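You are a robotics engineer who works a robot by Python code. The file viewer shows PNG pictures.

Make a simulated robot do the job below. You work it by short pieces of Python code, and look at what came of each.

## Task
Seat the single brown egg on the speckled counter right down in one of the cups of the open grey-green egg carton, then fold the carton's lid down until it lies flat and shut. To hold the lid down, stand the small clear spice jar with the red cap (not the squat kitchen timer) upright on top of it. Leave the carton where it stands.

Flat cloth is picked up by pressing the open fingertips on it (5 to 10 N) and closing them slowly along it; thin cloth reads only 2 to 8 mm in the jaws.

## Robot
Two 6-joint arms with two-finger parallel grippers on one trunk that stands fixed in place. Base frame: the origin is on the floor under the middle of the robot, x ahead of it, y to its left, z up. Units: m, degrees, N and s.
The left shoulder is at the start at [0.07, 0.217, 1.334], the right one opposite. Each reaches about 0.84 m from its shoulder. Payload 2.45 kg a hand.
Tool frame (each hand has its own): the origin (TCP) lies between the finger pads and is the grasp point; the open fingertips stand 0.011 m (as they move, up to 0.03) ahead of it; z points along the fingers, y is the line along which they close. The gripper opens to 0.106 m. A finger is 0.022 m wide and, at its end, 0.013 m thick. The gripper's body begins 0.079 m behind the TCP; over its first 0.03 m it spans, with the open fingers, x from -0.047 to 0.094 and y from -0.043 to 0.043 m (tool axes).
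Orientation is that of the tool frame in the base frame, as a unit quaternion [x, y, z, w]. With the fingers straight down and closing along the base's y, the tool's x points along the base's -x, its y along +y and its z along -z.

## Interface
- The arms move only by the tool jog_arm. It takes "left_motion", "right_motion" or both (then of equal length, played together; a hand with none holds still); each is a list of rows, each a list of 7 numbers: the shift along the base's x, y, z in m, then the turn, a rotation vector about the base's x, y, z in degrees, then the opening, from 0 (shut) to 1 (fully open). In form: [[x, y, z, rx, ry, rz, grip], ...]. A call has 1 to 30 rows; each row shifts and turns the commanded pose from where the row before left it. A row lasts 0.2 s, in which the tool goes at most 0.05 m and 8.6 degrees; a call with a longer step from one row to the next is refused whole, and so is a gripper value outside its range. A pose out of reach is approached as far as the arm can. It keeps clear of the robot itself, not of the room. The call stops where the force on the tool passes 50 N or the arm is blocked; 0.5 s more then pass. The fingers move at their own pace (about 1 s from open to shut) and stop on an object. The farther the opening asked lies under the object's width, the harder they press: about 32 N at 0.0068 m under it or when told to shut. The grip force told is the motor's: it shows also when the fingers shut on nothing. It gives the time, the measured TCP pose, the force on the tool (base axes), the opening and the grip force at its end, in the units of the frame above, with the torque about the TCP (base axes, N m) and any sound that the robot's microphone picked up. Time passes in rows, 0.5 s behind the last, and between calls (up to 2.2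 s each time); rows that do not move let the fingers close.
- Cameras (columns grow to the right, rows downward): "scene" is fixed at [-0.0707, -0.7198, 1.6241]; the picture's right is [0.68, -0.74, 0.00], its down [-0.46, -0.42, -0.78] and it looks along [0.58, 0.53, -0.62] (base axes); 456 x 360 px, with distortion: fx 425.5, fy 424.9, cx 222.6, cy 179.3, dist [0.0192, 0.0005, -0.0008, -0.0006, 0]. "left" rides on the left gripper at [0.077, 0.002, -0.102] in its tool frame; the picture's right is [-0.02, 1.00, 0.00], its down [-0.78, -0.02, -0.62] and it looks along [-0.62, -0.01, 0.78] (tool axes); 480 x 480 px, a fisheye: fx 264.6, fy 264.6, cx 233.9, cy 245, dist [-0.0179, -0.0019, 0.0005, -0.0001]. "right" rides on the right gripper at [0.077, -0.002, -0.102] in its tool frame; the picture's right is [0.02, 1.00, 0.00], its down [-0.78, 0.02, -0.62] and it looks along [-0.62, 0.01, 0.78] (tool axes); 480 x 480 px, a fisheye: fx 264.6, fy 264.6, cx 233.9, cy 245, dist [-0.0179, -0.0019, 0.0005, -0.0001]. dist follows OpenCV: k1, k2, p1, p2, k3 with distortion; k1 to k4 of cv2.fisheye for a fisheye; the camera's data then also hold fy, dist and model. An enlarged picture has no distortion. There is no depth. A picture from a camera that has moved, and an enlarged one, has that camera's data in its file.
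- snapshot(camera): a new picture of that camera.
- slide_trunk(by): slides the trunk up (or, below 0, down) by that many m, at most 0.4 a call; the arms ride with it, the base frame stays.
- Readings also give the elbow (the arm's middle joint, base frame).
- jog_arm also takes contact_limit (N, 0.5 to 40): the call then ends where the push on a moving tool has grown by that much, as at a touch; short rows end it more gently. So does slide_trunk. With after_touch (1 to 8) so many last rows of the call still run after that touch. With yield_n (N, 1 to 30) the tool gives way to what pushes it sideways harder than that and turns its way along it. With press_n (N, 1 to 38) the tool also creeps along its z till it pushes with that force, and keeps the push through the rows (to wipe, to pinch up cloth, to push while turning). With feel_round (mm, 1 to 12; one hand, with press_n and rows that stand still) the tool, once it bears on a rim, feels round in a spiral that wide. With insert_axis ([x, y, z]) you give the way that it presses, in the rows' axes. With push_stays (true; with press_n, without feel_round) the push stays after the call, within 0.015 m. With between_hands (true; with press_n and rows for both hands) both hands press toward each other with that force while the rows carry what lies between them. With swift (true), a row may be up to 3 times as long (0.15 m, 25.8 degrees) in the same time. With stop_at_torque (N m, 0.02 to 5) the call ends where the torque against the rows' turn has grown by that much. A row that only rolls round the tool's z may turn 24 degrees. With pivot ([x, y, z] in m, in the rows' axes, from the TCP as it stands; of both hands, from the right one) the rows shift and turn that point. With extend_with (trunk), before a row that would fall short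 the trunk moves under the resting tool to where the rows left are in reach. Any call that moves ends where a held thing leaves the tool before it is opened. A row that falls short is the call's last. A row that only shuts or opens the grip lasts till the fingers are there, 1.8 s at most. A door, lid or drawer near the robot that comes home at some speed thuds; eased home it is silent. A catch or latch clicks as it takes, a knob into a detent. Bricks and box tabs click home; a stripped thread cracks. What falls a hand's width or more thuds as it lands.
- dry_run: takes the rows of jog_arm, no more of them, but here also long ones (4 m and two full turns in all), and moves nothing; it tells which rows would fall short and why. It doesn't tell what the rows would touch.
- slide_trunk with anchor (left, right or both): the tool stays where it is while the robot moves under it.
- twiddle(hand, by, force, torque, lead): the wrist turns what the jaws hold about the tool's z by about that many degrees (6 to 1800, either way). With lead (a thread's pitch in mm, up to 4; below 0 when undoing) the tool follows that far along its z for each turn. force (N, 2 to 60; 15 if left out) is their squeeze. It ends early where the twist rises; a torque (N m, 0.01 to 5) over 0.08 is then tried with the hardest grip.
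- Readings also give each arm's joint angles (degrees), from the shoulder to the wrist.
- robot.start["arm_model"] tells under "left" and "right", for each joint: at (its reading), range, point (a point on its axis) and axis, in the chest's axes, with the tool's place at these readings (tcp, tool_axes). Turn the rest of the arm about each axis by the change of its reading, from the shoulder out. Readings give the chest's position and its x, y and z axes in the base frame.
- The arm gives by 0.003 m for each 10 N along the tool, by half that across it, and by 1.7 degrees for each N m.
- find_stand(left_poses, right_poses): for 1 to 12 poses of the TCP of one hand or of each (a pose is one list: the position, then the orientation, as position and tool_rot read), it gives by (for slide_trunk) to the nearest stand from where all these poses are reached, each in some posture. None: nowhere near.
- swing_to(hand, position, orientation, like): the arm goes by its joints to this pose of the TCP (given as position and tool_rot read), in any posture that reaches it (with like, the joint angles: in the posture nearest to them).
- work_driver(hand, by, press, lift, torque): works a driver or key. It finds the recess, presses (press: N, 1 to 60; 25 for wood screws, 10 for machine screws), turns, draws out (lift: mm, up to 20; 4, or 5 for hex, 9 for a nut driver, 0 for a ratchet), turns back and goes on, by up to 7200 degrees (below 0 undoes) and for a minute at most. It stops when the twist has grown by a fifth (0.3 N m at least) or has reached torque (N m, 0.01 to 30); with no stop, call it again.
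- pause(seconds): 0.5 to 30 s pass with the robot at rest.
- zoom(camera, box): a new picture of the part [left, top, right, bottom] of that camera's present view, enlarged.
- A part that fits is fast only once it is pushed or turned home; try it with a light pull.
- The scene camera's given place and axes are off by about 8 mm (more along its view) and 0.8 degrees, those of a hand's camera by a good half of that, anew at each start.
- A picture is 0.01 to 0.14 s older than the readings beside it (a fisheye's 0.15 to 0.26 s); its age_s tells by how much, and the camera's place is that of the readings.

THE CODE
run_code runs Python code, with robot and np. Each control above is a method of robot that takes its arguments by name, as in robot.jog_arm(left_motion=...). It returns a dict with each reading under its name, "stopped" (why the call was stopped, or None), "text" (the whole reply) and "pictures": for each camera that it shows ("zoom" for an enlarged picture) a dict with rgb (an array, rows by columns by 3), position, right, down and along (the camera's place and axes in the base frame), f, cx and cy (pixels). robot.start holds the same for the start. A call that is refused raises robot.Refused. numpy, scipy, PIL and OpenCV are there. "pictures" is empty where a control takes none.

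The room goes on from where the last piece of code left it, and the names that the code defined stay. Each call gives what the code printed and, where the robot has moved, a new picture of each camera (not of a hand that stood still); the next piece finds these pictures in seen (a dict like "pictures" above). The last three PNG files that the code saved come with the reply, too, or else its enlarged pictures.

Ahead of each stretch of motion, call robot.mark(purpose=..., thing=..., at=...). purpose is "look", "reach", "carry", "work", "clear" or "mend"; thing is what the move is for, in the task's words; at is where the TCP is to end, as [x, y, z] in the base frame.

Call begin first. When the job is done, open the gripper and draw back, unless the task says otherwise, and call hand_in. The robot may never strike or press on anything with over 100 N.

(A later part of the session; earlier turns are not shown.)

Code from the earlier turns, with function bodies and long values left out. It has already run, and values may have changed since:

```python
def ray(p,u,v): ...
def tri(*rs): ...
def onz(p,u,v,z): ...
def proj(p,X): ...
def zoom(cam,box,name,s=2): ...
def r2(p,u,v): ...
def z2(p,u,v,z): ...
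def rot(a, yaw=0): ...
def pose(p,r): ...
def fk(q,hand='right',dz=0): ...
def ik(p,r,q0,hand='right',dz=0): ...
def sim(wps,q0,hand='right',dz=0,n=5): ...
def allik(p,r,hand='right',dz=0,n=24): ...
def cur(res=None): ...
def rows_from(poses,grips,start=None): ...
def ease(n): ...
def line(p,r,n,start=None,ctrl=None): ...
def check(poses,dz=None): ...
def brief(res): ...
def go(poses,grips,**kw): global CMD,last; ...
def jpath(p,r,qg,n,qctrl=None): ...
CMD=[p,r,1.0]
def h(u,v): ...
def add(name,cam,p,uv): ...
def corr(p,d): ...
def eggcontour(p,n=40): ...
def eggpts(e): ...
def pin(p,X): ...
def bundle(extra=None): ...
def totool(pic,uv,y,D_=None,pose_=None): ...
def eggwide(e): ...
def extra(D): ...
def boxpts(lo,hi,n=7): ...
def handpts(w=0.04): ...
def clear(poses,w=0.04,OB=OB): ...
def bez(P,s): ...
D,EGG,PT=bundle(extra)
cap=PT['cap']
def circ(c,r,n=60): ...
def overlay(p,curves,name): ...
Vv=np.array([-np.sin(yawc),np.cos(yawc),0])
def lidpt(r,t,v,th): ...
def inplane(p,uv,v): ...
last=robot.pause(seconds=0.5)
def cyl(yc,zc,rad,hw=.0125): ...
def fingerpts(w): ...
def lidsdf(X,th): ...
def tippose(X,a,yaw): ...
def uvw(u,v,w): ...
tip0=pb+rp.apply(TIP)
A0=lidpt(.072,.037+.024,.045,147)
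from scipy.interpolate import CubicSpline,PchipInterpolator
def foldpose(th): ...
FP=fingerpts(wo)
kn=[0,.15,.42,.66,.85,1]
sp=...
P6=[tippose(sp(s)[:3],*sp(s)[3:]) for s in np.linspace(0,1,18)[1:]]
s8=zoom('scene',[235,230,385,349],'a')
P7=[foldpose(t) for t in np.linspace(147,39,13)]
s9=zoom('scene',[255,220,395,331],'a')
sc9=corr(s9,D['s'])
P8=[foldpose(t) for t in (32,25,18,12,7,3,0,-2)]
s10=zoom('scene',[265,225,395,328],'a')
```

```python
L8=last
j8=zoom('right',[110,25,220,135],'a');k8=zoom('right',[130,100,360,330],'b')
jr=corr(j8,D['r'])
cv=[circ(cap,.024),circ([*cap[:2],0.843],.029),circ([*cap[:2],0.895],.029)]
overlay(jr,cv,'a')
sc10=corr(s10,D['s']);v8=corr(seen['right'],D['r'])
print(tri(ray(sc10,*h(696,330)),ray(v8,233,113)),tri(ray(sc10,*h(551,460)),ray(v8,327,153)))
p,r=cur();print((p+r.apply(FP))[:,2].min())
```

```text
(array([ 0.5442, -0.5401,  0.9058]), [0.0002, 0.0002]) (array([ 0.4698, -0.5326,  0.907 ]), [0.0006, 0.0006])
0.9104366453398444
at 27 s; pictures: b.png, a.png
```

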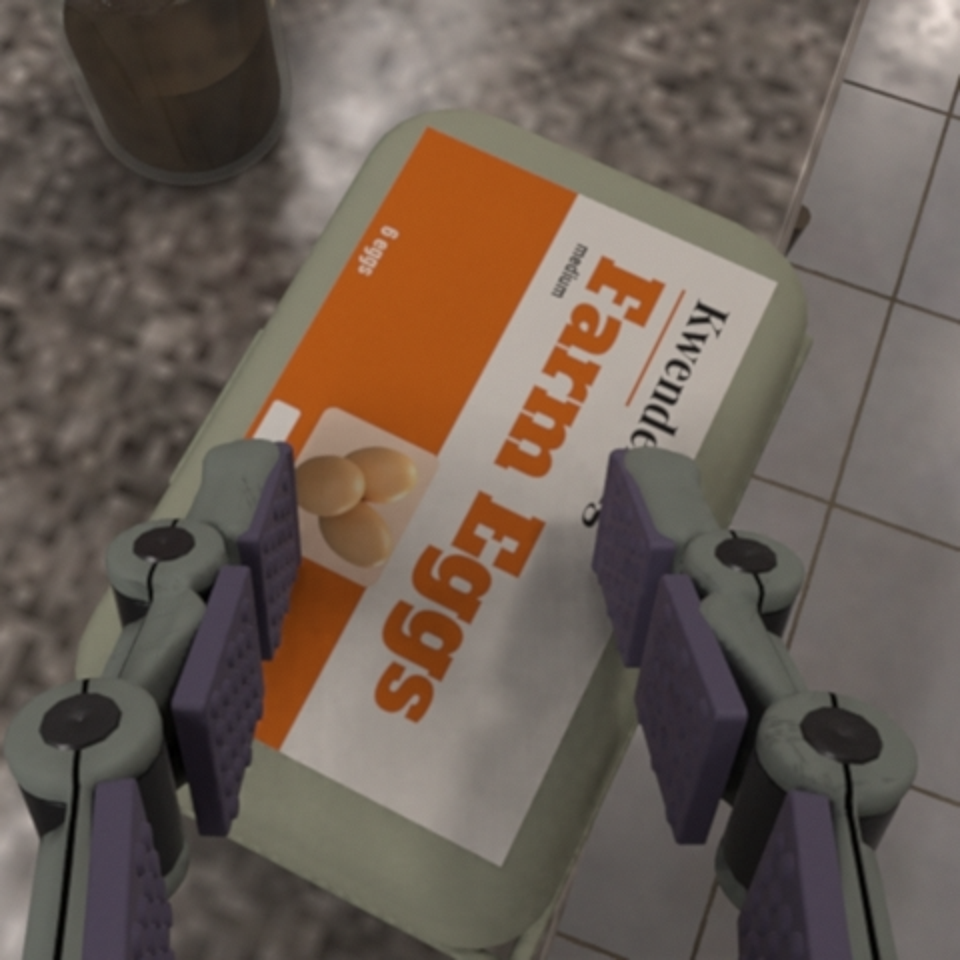

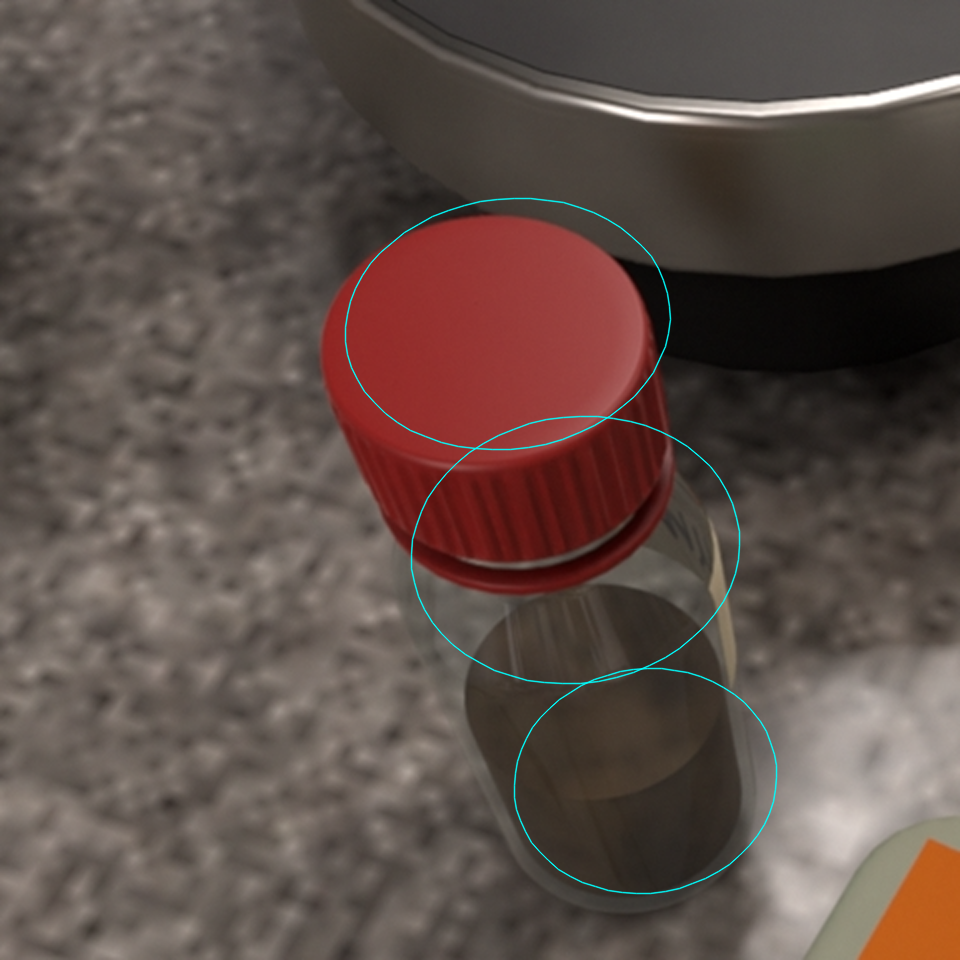

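```python
print(onz(jr,*h(486,341),cap[2]))
J=np.array([0.628,-0.580,0.882]);rj=rot(-36,119);zj=rj.as_matrix()[:,2]
pj=J-zj*0.012;prej=pj-zj*0.062
P9=line(prej,rj,9,ctrl=[CMD[0]+[0,0,0.04],prej-zj*0.03])
G9=[.46,.5,.6,.7,.78,.8,.8,.8,.8]
check(P9+[(pj,rj)])
clear(P9+[(pj,rj)],w=.085,OB={'carton':([.452,-.558,.84],[.565,-.397,.911])})
t=robot.dry_run(right_motion=rows_from(P9+line(pj,rj,3,start=P9[-1]),G9+[.8]*3))['text'];print(t)
assert 'every row' in t
robot.mark(purpose='reach',thing='spice jar with the red cap',at=pj.tolist())
go(P9,G9)
j9=zoom('right',[140,120,340,320],'a');s11=zoom('scene',[285,215,435,334],'b')
```

```text
[ 0.6273 -0.5778  0.9288]
[ 0.503 -0.447  0.943] [   5.   16.    0.   97.  -30.  -84. -111.] 0.0
[ 0.509 -0.452  0.952] [   6.   18.    0.   97.  -26.  -85. -113.] 0.0
[ 0.522 -0.463  0.959] [   9.   20.    0.   95.  -22.  -85. -114.] 0.0
[ 0.54  -0.479  0.962] [  13.   23.    0.   91.  -17.  -84. -116.] 0.0
[ 0.561 -0.497  0.962] [  17.   24.    0.   84.  -13.  -82. -119.] 0.0
[ 0.581 -0.515  0.959] [  22.   25.    0.   76.  -10.  -78. -122.] 0.0
[ 0.595 -0.529  0.953] [  26.   26.    0.   69.   -8.  -75. -124.] 0.0
[ 0.604 -0.538  0.947] [  29.   26.    0.   64.   -6.  -73. -127.] 0.0
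[ 0.607 -0.542  0.942] [  31.   27.    0.   61.   -5.  -71. -128.] 0.0
[ 0.625 -0.574  0.892] [  43.   25.    0.   33.  -10.  -54. -128.] 0.0
[ 0.503 -0.447  0.943] {'carton': 0.005}
[ 0.509 -0.452  0.952] {'carton': 0.013}
[ 0.522 -0.463  0.959] {'carton': 0.02}
[ 0.54  -0.479  0.962] {'carton': 0.023}
[ 0.561 -0.497  0.962] {'carton': 0.022}
[ 0.581 -0.515  0.959] {'carton': 0.018}
[ 0.595 -0.529  0.953] {'carton': 0.013}
[ 0.604 -0.538  0.947] {'carton': 0.013}
[ 0.607 -0.542  0.942] {'carton': 0.014}
[ 0.625 -0.574  0.892] {'carton': 0.012}
every row is in reach
t: 29.3
right_position: [0.6062, -0.5424, 0.9425]
right_tool_rot: [0.82, -0.482, 0.265, 0.157]
right_wrist_force: [0.1, 0.3, -0.2]
right_wrist_torque: [0.0, 0.03, 0.0]
right_gripper_width: 0.0847
right_gripper_force: 0.0
right_joint angles: [30.0, 27.0, 0.0, 62.7, -4.6, -71.7, -127.8]
right_elbow: [0.223, -0.3501, 1.117]
right joints allow a turn about the tool's z of: [300.0, -40.0]
trunk travel left (down, up): [-0.806, 0.134]
chest position: [0.0046, -0.0, 1.3313]
chest axes: [[1.0, 0.0, -0.0028], [0.0, 1.0, 0.0001], [0.0028, -0.0001, 1.0]]
at 29 s; pictures: scene, right, a.png, b.png
```

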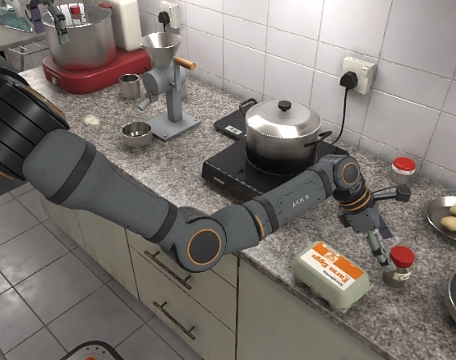

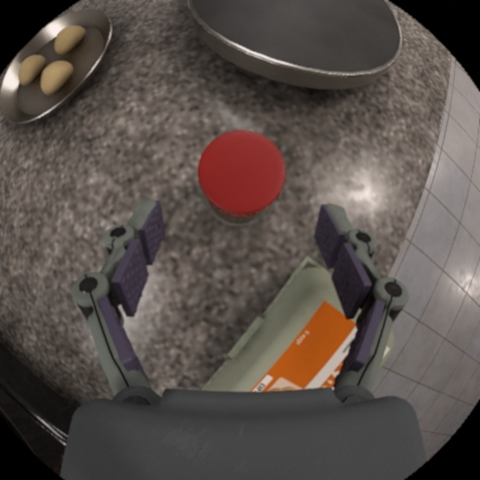

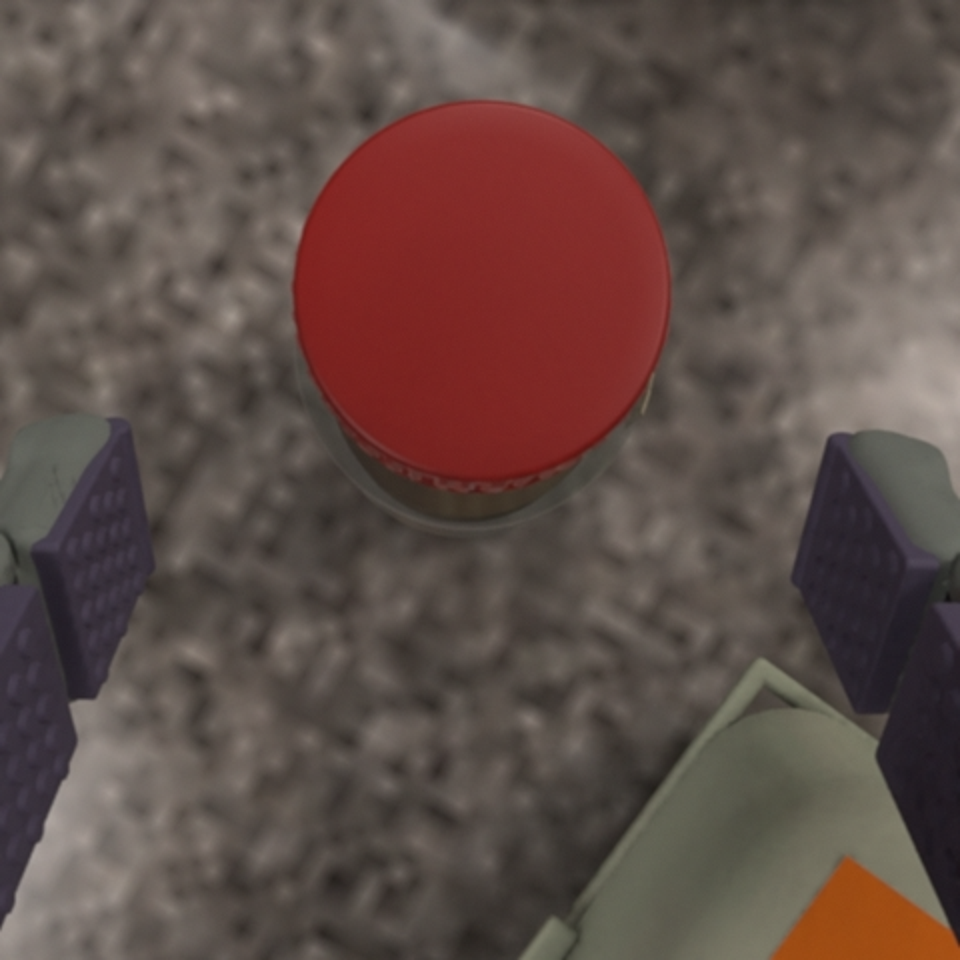

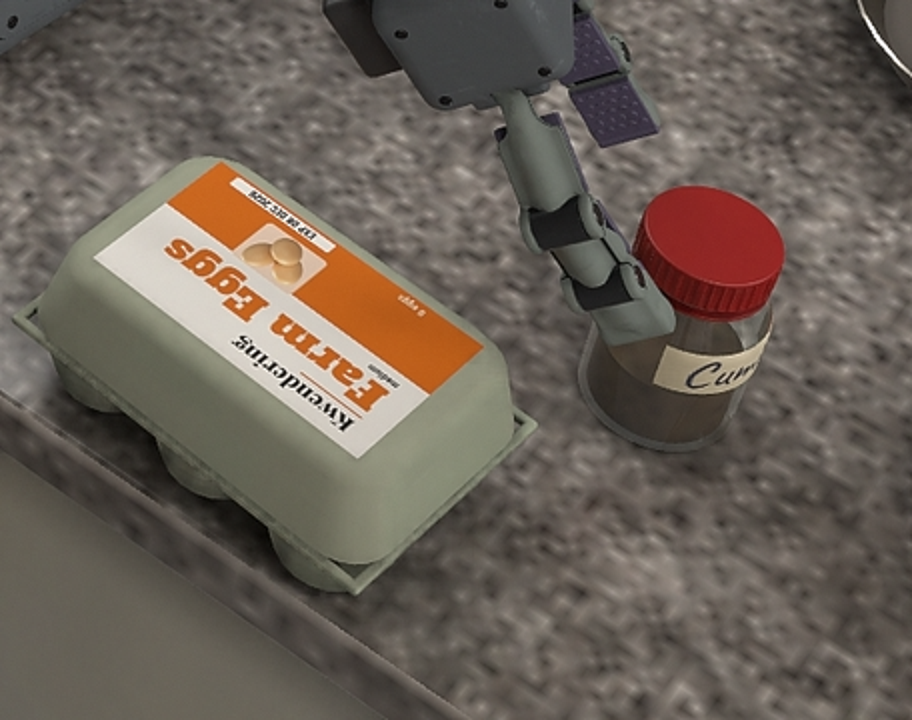

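```python
jc=onz(corr(j9,D['r']),*h(482,290),0.928);print(jc,onz(corr(j9,D['r']),*h(762,670),0.873))
assert np.linalg.norm(jc[:2]-J[:2])<0.007
J=np.r_[(jc[:2]+J[:2])/2,0.882];pj=J-zj*0.012
robot.mark(purpose='reach',thing='spice jar with the red cap',at=pj.tolist())
go(line(pj,rj,5)+[(pj,rj)]*3,[.8,.8,.8,.78,.72,.6,.49,.49]);L10=last
j10=zoom('right',[140,120,340,320],'a');s12=zoom('scene',[285,215,435,334],'b')
```

```text
[ 0.6264 -0.5755  0.928 ] [ 0.5542 -0.5551  0.873 ]
t: 32.7
right_position: [0.6231, -0.5714, 0.8911]
right_tool_rot: [0.82, -0.482, 0.267, 0.155]
right_wrist_force: [0.1, 0.0, 0.7]
right_mean force: [0.08, 0.14, 0.11]
right_wrist_torque: [-0.01, -0.02, 0.0]
right_gripper_width: 0.0539
right_gripper_force: 9.4
right_joint angles: [40.5, 25.2, 0.0, 37.4, -8.5, -55.5, -128.4]
right_elbow: [0.2691, -0.3446, 1.1449]
right joints allow a turn about the tool's z of: [300.0, -40.0]
trunk travel left (down, up): [-0.806, 0.134]
chest position: [0.0049, -0.0003, 1.3313]
chest axes: [[1.0, 0.0, -0.003], [0.0, 1.0, 0.0003], [0.003, -0.0003, 1.0]]
at 33 s; pictures: scene, right, a.png, b.png
```

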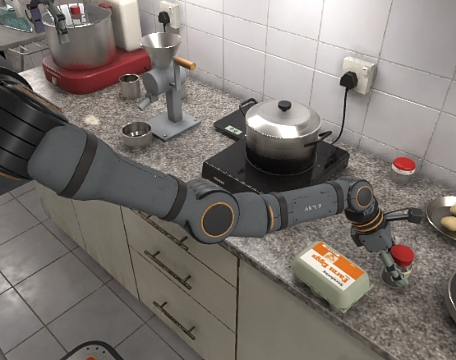

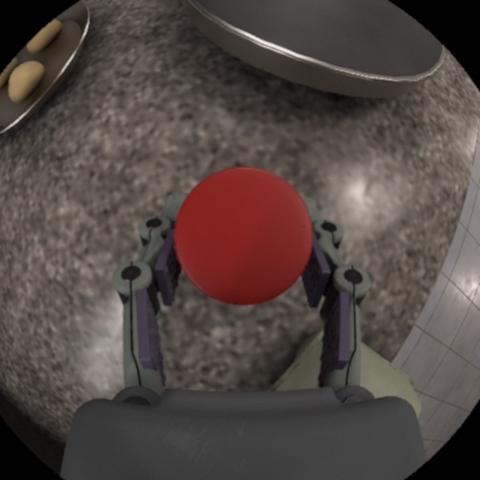

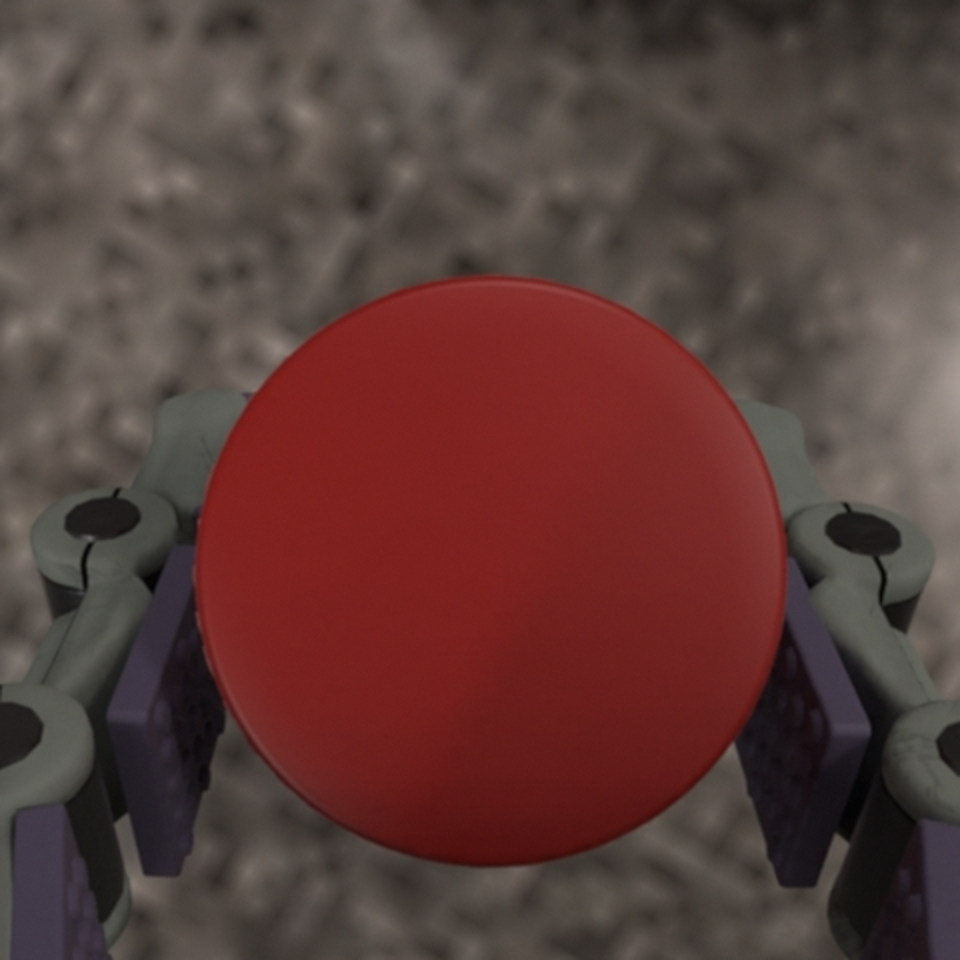

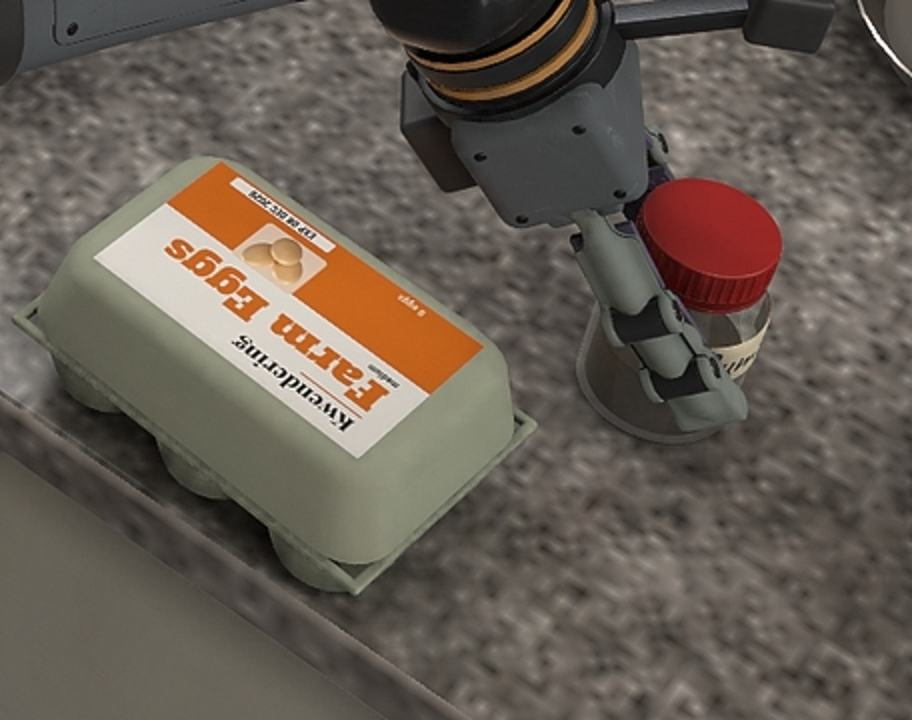

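```python
p,r=cur();jc=onz(corr(j10,D['r']),*h(491,571),0.928);print(jc)
Jt=r.inv().apply(np.r_[jc[:2],0.8395]-p);print(Jt)
s=corr(s12,D['s']);lc=np.mean([onz(s,*h(*uv),0.909) for uv in [(220,162),(484,347),(358,459),(94,257)]],0);print('lid centre',lc)
re=rot(-36,112);T=np.array([0.511,-0.477,0.9105]);pe=T-re.apply(Jt);print(pe)
P11=line(pe+[0,0,.008],re,14,ctrl=[pj+[0,0,.09],pj+[-.02,.02,.125],pe+[0,0,.04]])
for a,b in P11: print((a+b.apply(Jt)).round(3))
t=robot.dry_run(right_motion=rows_from(P11,[.455]*14))['text'];print(t)
assert 'every row' in t and np.linalg.norm(lc-T)<.008
robot.mark(purpose='carry',thing='spice jar with the red cap',at=pe.tolist())
go(P11,.455)
j11=zoom('right',[140,120,340,320],'a');s13=zoom('scene',[265,205,405,316],'b')
```

```text
[ 0.6273 -0.5732  0.928 ]
[-0.02737995 -0.00262584  0.04389628]
lid centre [ 0.512   -0.47865  0.909  ]
[ 0.50719777 -0.47459875  0.96210637]
[ 0.628 -0.573  0.855]
[ 0.626 -0.572  0.873]
[ 0.624 -0.57   0.891]
[ 0.618 -0.565  0.908]
[ 0.61  -0.558  0.923]
[ 0.598 -0.548  0.935]
[ 0.584 -0.536  0.942]
[ 0.567 -0.523  0.945]
[ 0.551 -0.509  0.945]
[ 0.536 -0.497  0.942]
[ 0.524 -0.487  0.936]
[ 0.516 -0.481  0.93 ]
[ 0.512 -0.478  0.924]
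[ 0.511 -0.477  0.918]
every row is in reach
t: 36.7
right_position: [0.5091, -0.4747, 0.9704]
right_tool_rot: [0.789, -0.53, 0.257, 0.174]
right_wrist_force: [-0.1, 0.1, -1.2]
right_wrist_torque: [0.01, -0.01, 0.0]
right_gripper_width: 0.0539
right_gripper_force: 24.1
right_joint angles: [9.1, 29.7, 0.0, 98.2, -3.6, -92.9, -113.8]
right_elbow: [0.1389, -0.3644, 1.0844]
right joints allow a turn about the tool's z of: [280.0, -50.0]
trunk travel left (down, up): [-0.806, 0.134]
chest position: [0.0041, -0.0, 1.3313]
chest axes: [[1.0, 0.0, -0.0024], [0.0, 1.0, 0.0001], [0.0024, -0.0001, 1.0]]
at 37 s; pictures: scene, right, a.png, b.png
```

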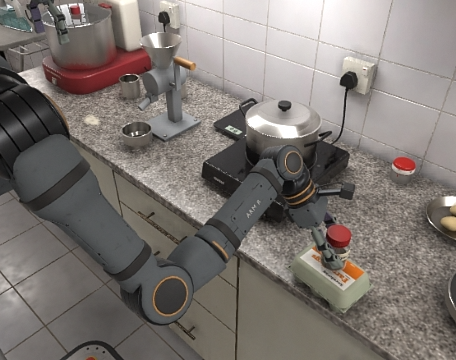

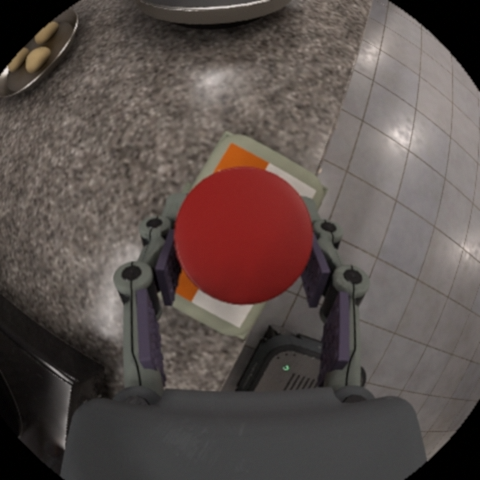

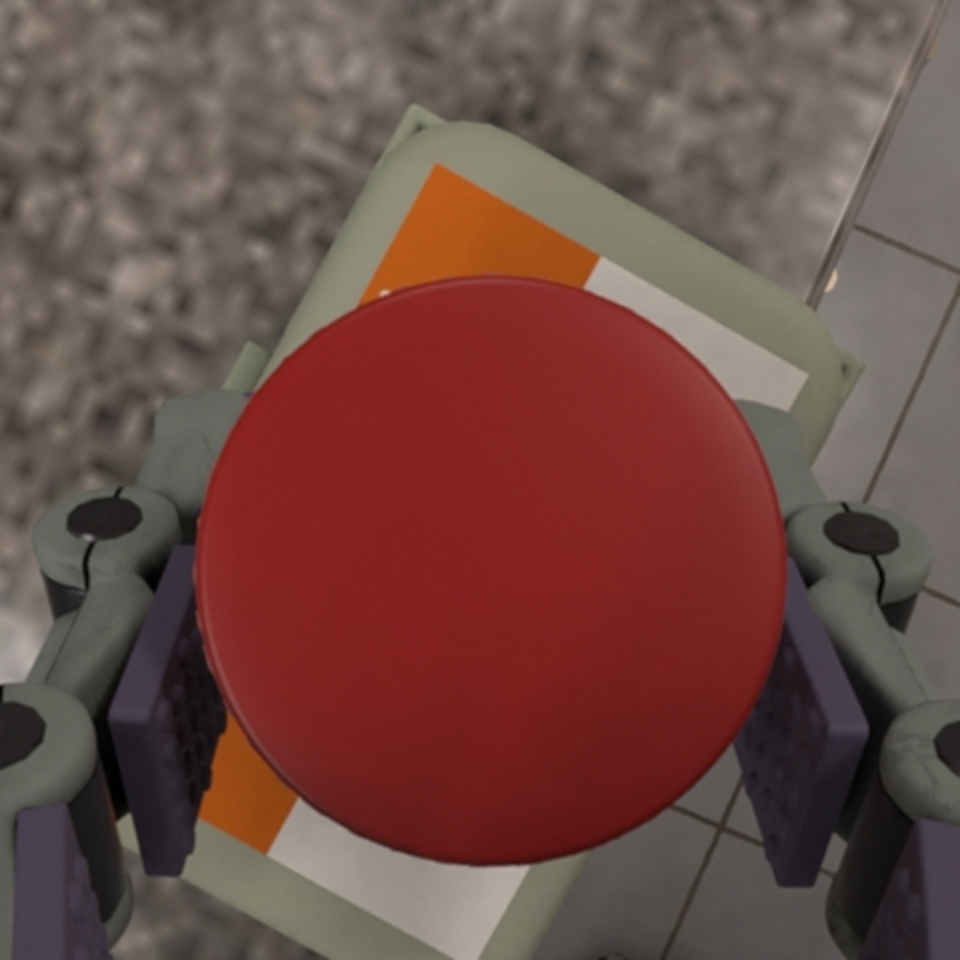

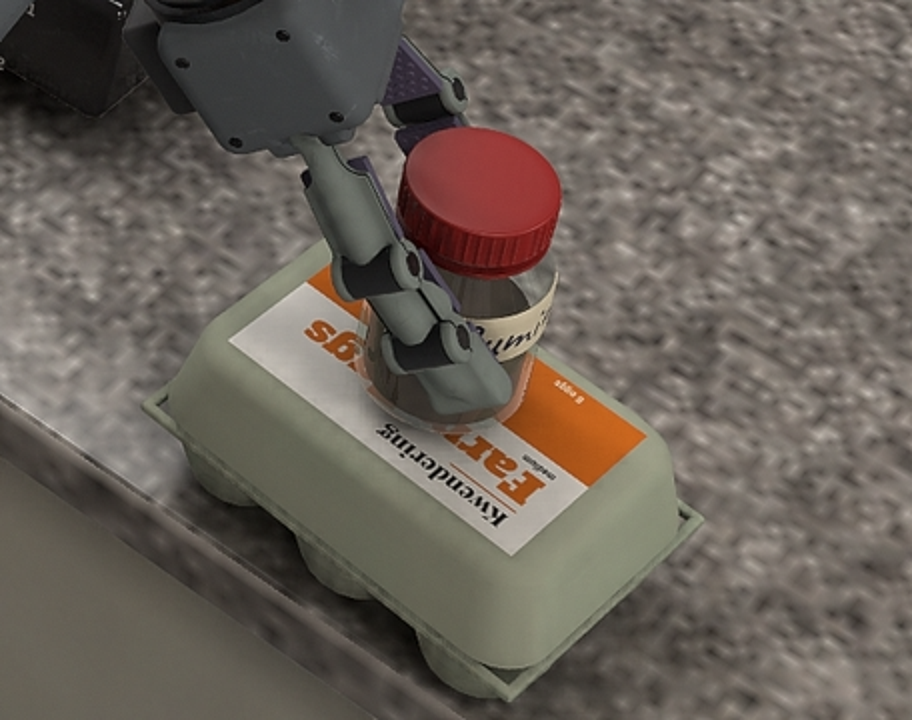

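```python
k=corr(j11,D['r']);p,r=cur()
lc2=(onz(k,*h(808,376),.91)+onz(k,*h(437,163),.91))/2+Vv*0.058
print(lc2,p+r.apply(Jt))
go([(pe+[0,0,d],re) for d in (.005,.003,.0015,0,-.001,-.002,-.003)],.455,contact_limit=2.5)
s14=zoom('scene',[285,215,385,294],'b')
```

```text
[ 0.51100418 -0.47501197  0.91      ] [ 0.51286352 -0.4772704   0.91879894]
t: 38.9
right_position: [0.5076, -0.4729, 0.9619]
right_tool_rot: [0.789, -0.531, 0.257, 0.173]
right_wrist_force: [0.2, 0.0, 1.2]
right_wrist_torque: [0.03, -0.02, 0.02]
right_gripper_width: 0.0539
right_gripper_force: 24.3
right_joint angles: [8.8, 28.8, 0.0, 97.3, -4.4, -91.6, -113.6]
right_elbow: [0.139, -0.3605, 1.0771]
right joints allow a turn about the tool's z of: [280.0, -50.0]
trunk travel left (down, up): [-0.805, 0.135]
chest position: [0.0041, 0.0002, 1.3313]
chest axes: [[1.0, 0.0, -0.0024], [0.0, 1.0, 0.0], [0.0024, 0.0, 1.0]]
stopped in row 7 (right hand): the force on the tool changed by as much as was asked; the commanded pose now lies on the row's line, as far along as the tool got
at 39 s; pictures: scene, right, b.png
```

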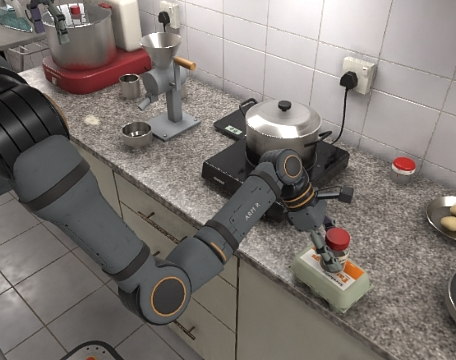

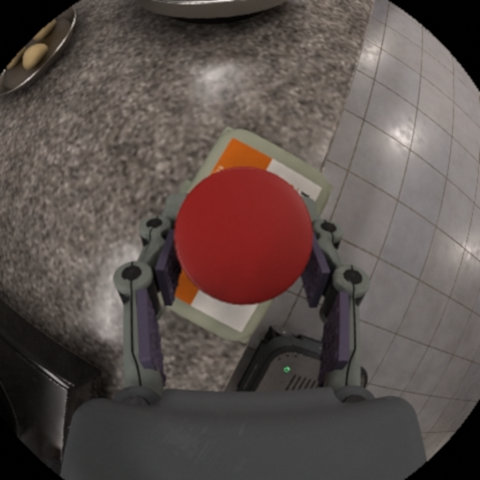

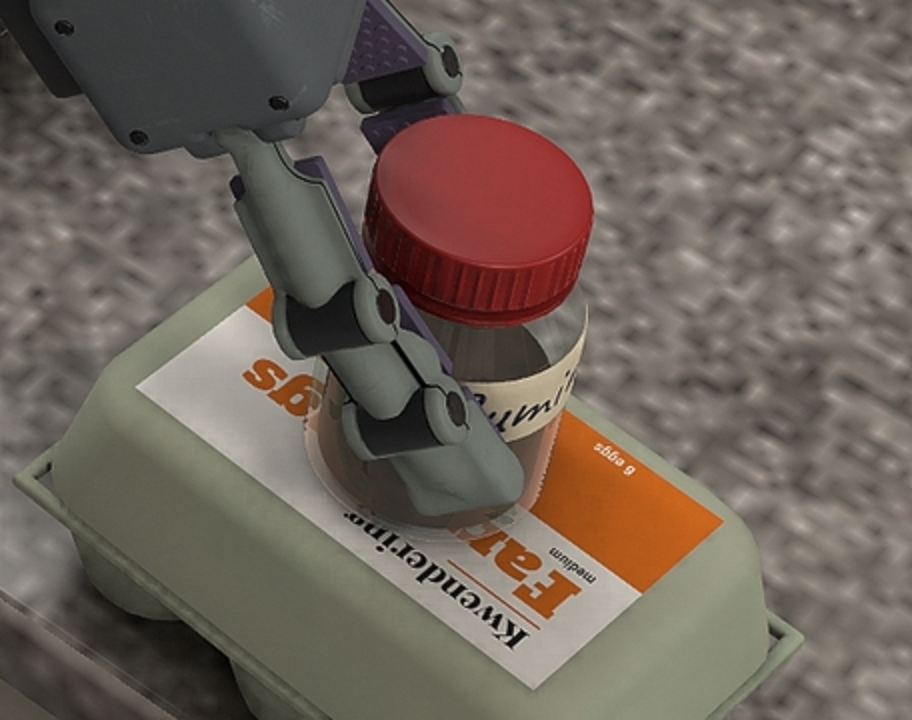

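```python
CMD=[pe.copy(),re,.455];ze=re.as_matrix()[:,2]
pf=pe+np.array([-0.05,0.115,0.09])
P12=[(pe,re)]*3+line(pf,rot(-45,112),8,ctrl=[pe-ze*0.08]);G12=[.55,.7,.8]+[.85]*8
t=robot.dry_run(right_motion=rows_from(P12,G12))['text'];print(t)
assert 'every row' in t
robot.mark(purpose='clear',thing='spice jar with the red cap',at=pf.tolist())
go(P12,G12)
s15=zoom('scene',[270,215,400,318],'a');zoom('right',[150,40,350,240],'b');
```

```text
every row is in reach
t: 42.6
right_position: [0.4569, -0.3595, 1.0522]
right_tool_rot: [0.766, -0.516, 0.317, 0.215]
right_wrist_force: [-0.4, -0.9, 0.1]
right_wrist_torque: [-0.02, 0.02, -0.01]
right_gripper_width: 0.0896
right_gripper_force: 0.0
right_joint angles: [4.3, 0.0, 0.0, 122.3, -42.2, -102.0, -130.5]
right_elbow: [0.1227, -0.2194, 1.0358]
right joints allow a turn about the tool's z of: [300.0, -40.0]
trunk travel left (down, up): [-0.805, 0.135]
chest position: [0.0022, 0.0006, 1.3309]
chest axes: [[1.0, 0.0, -0.0022], [0.0, 1.0, -0.0004], [0.0022, 0.0004, 1.0]]
at 43 s; pictures: scene, right, a.png, b.png
```

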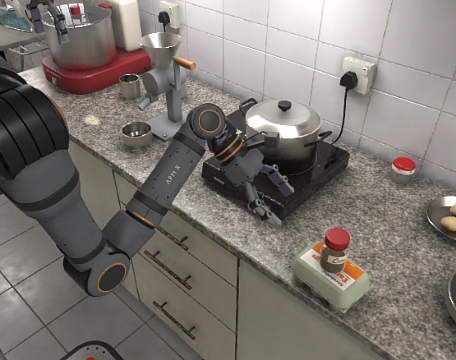

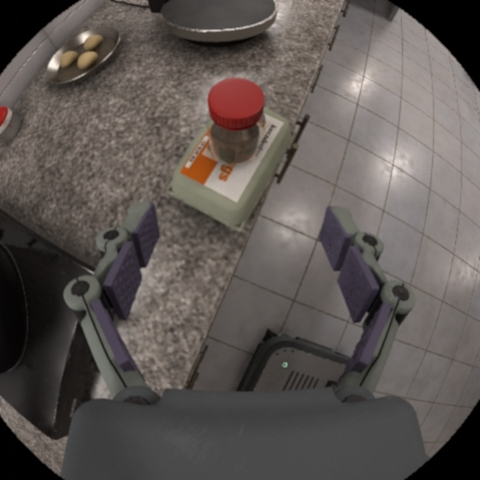

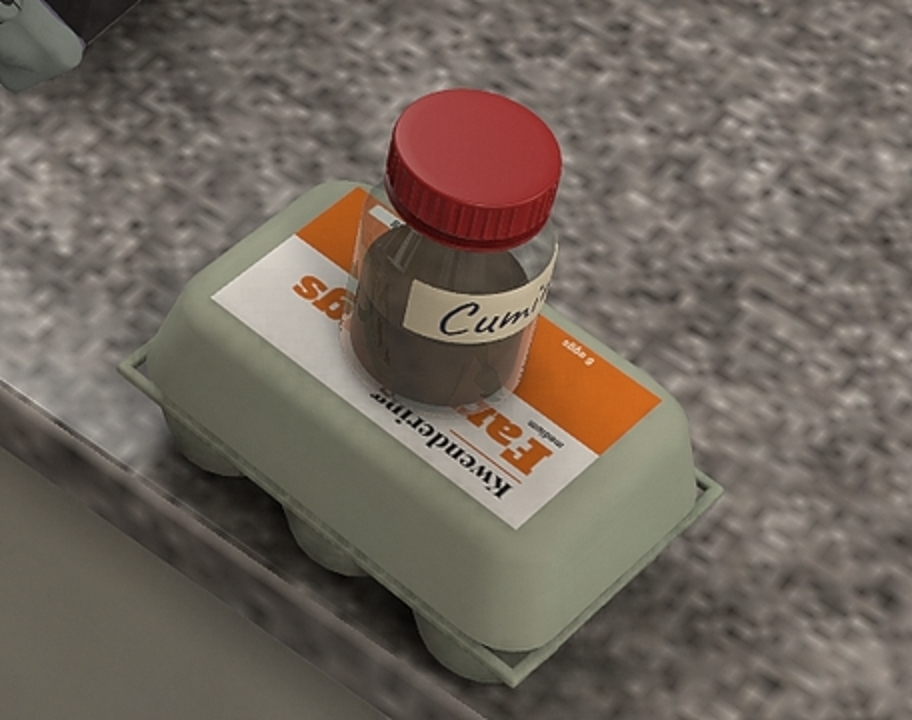

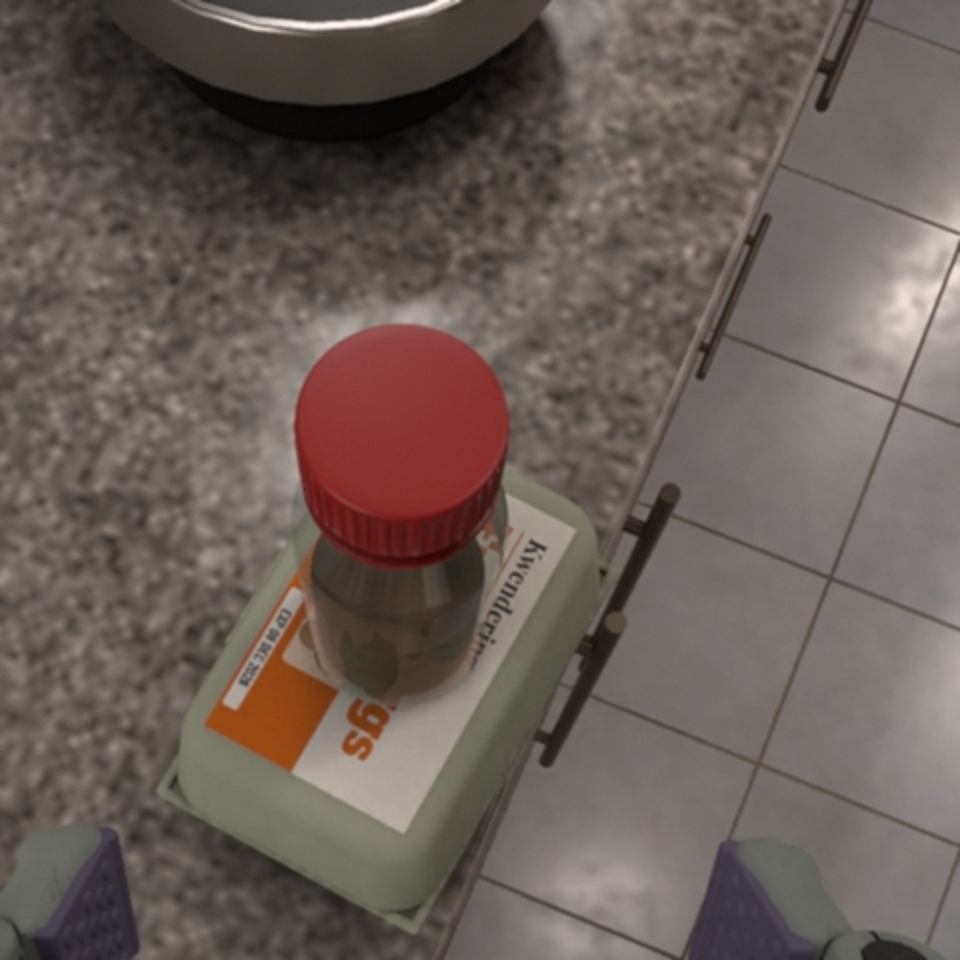

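Request:
hand_in()

```text
Handed in.
```

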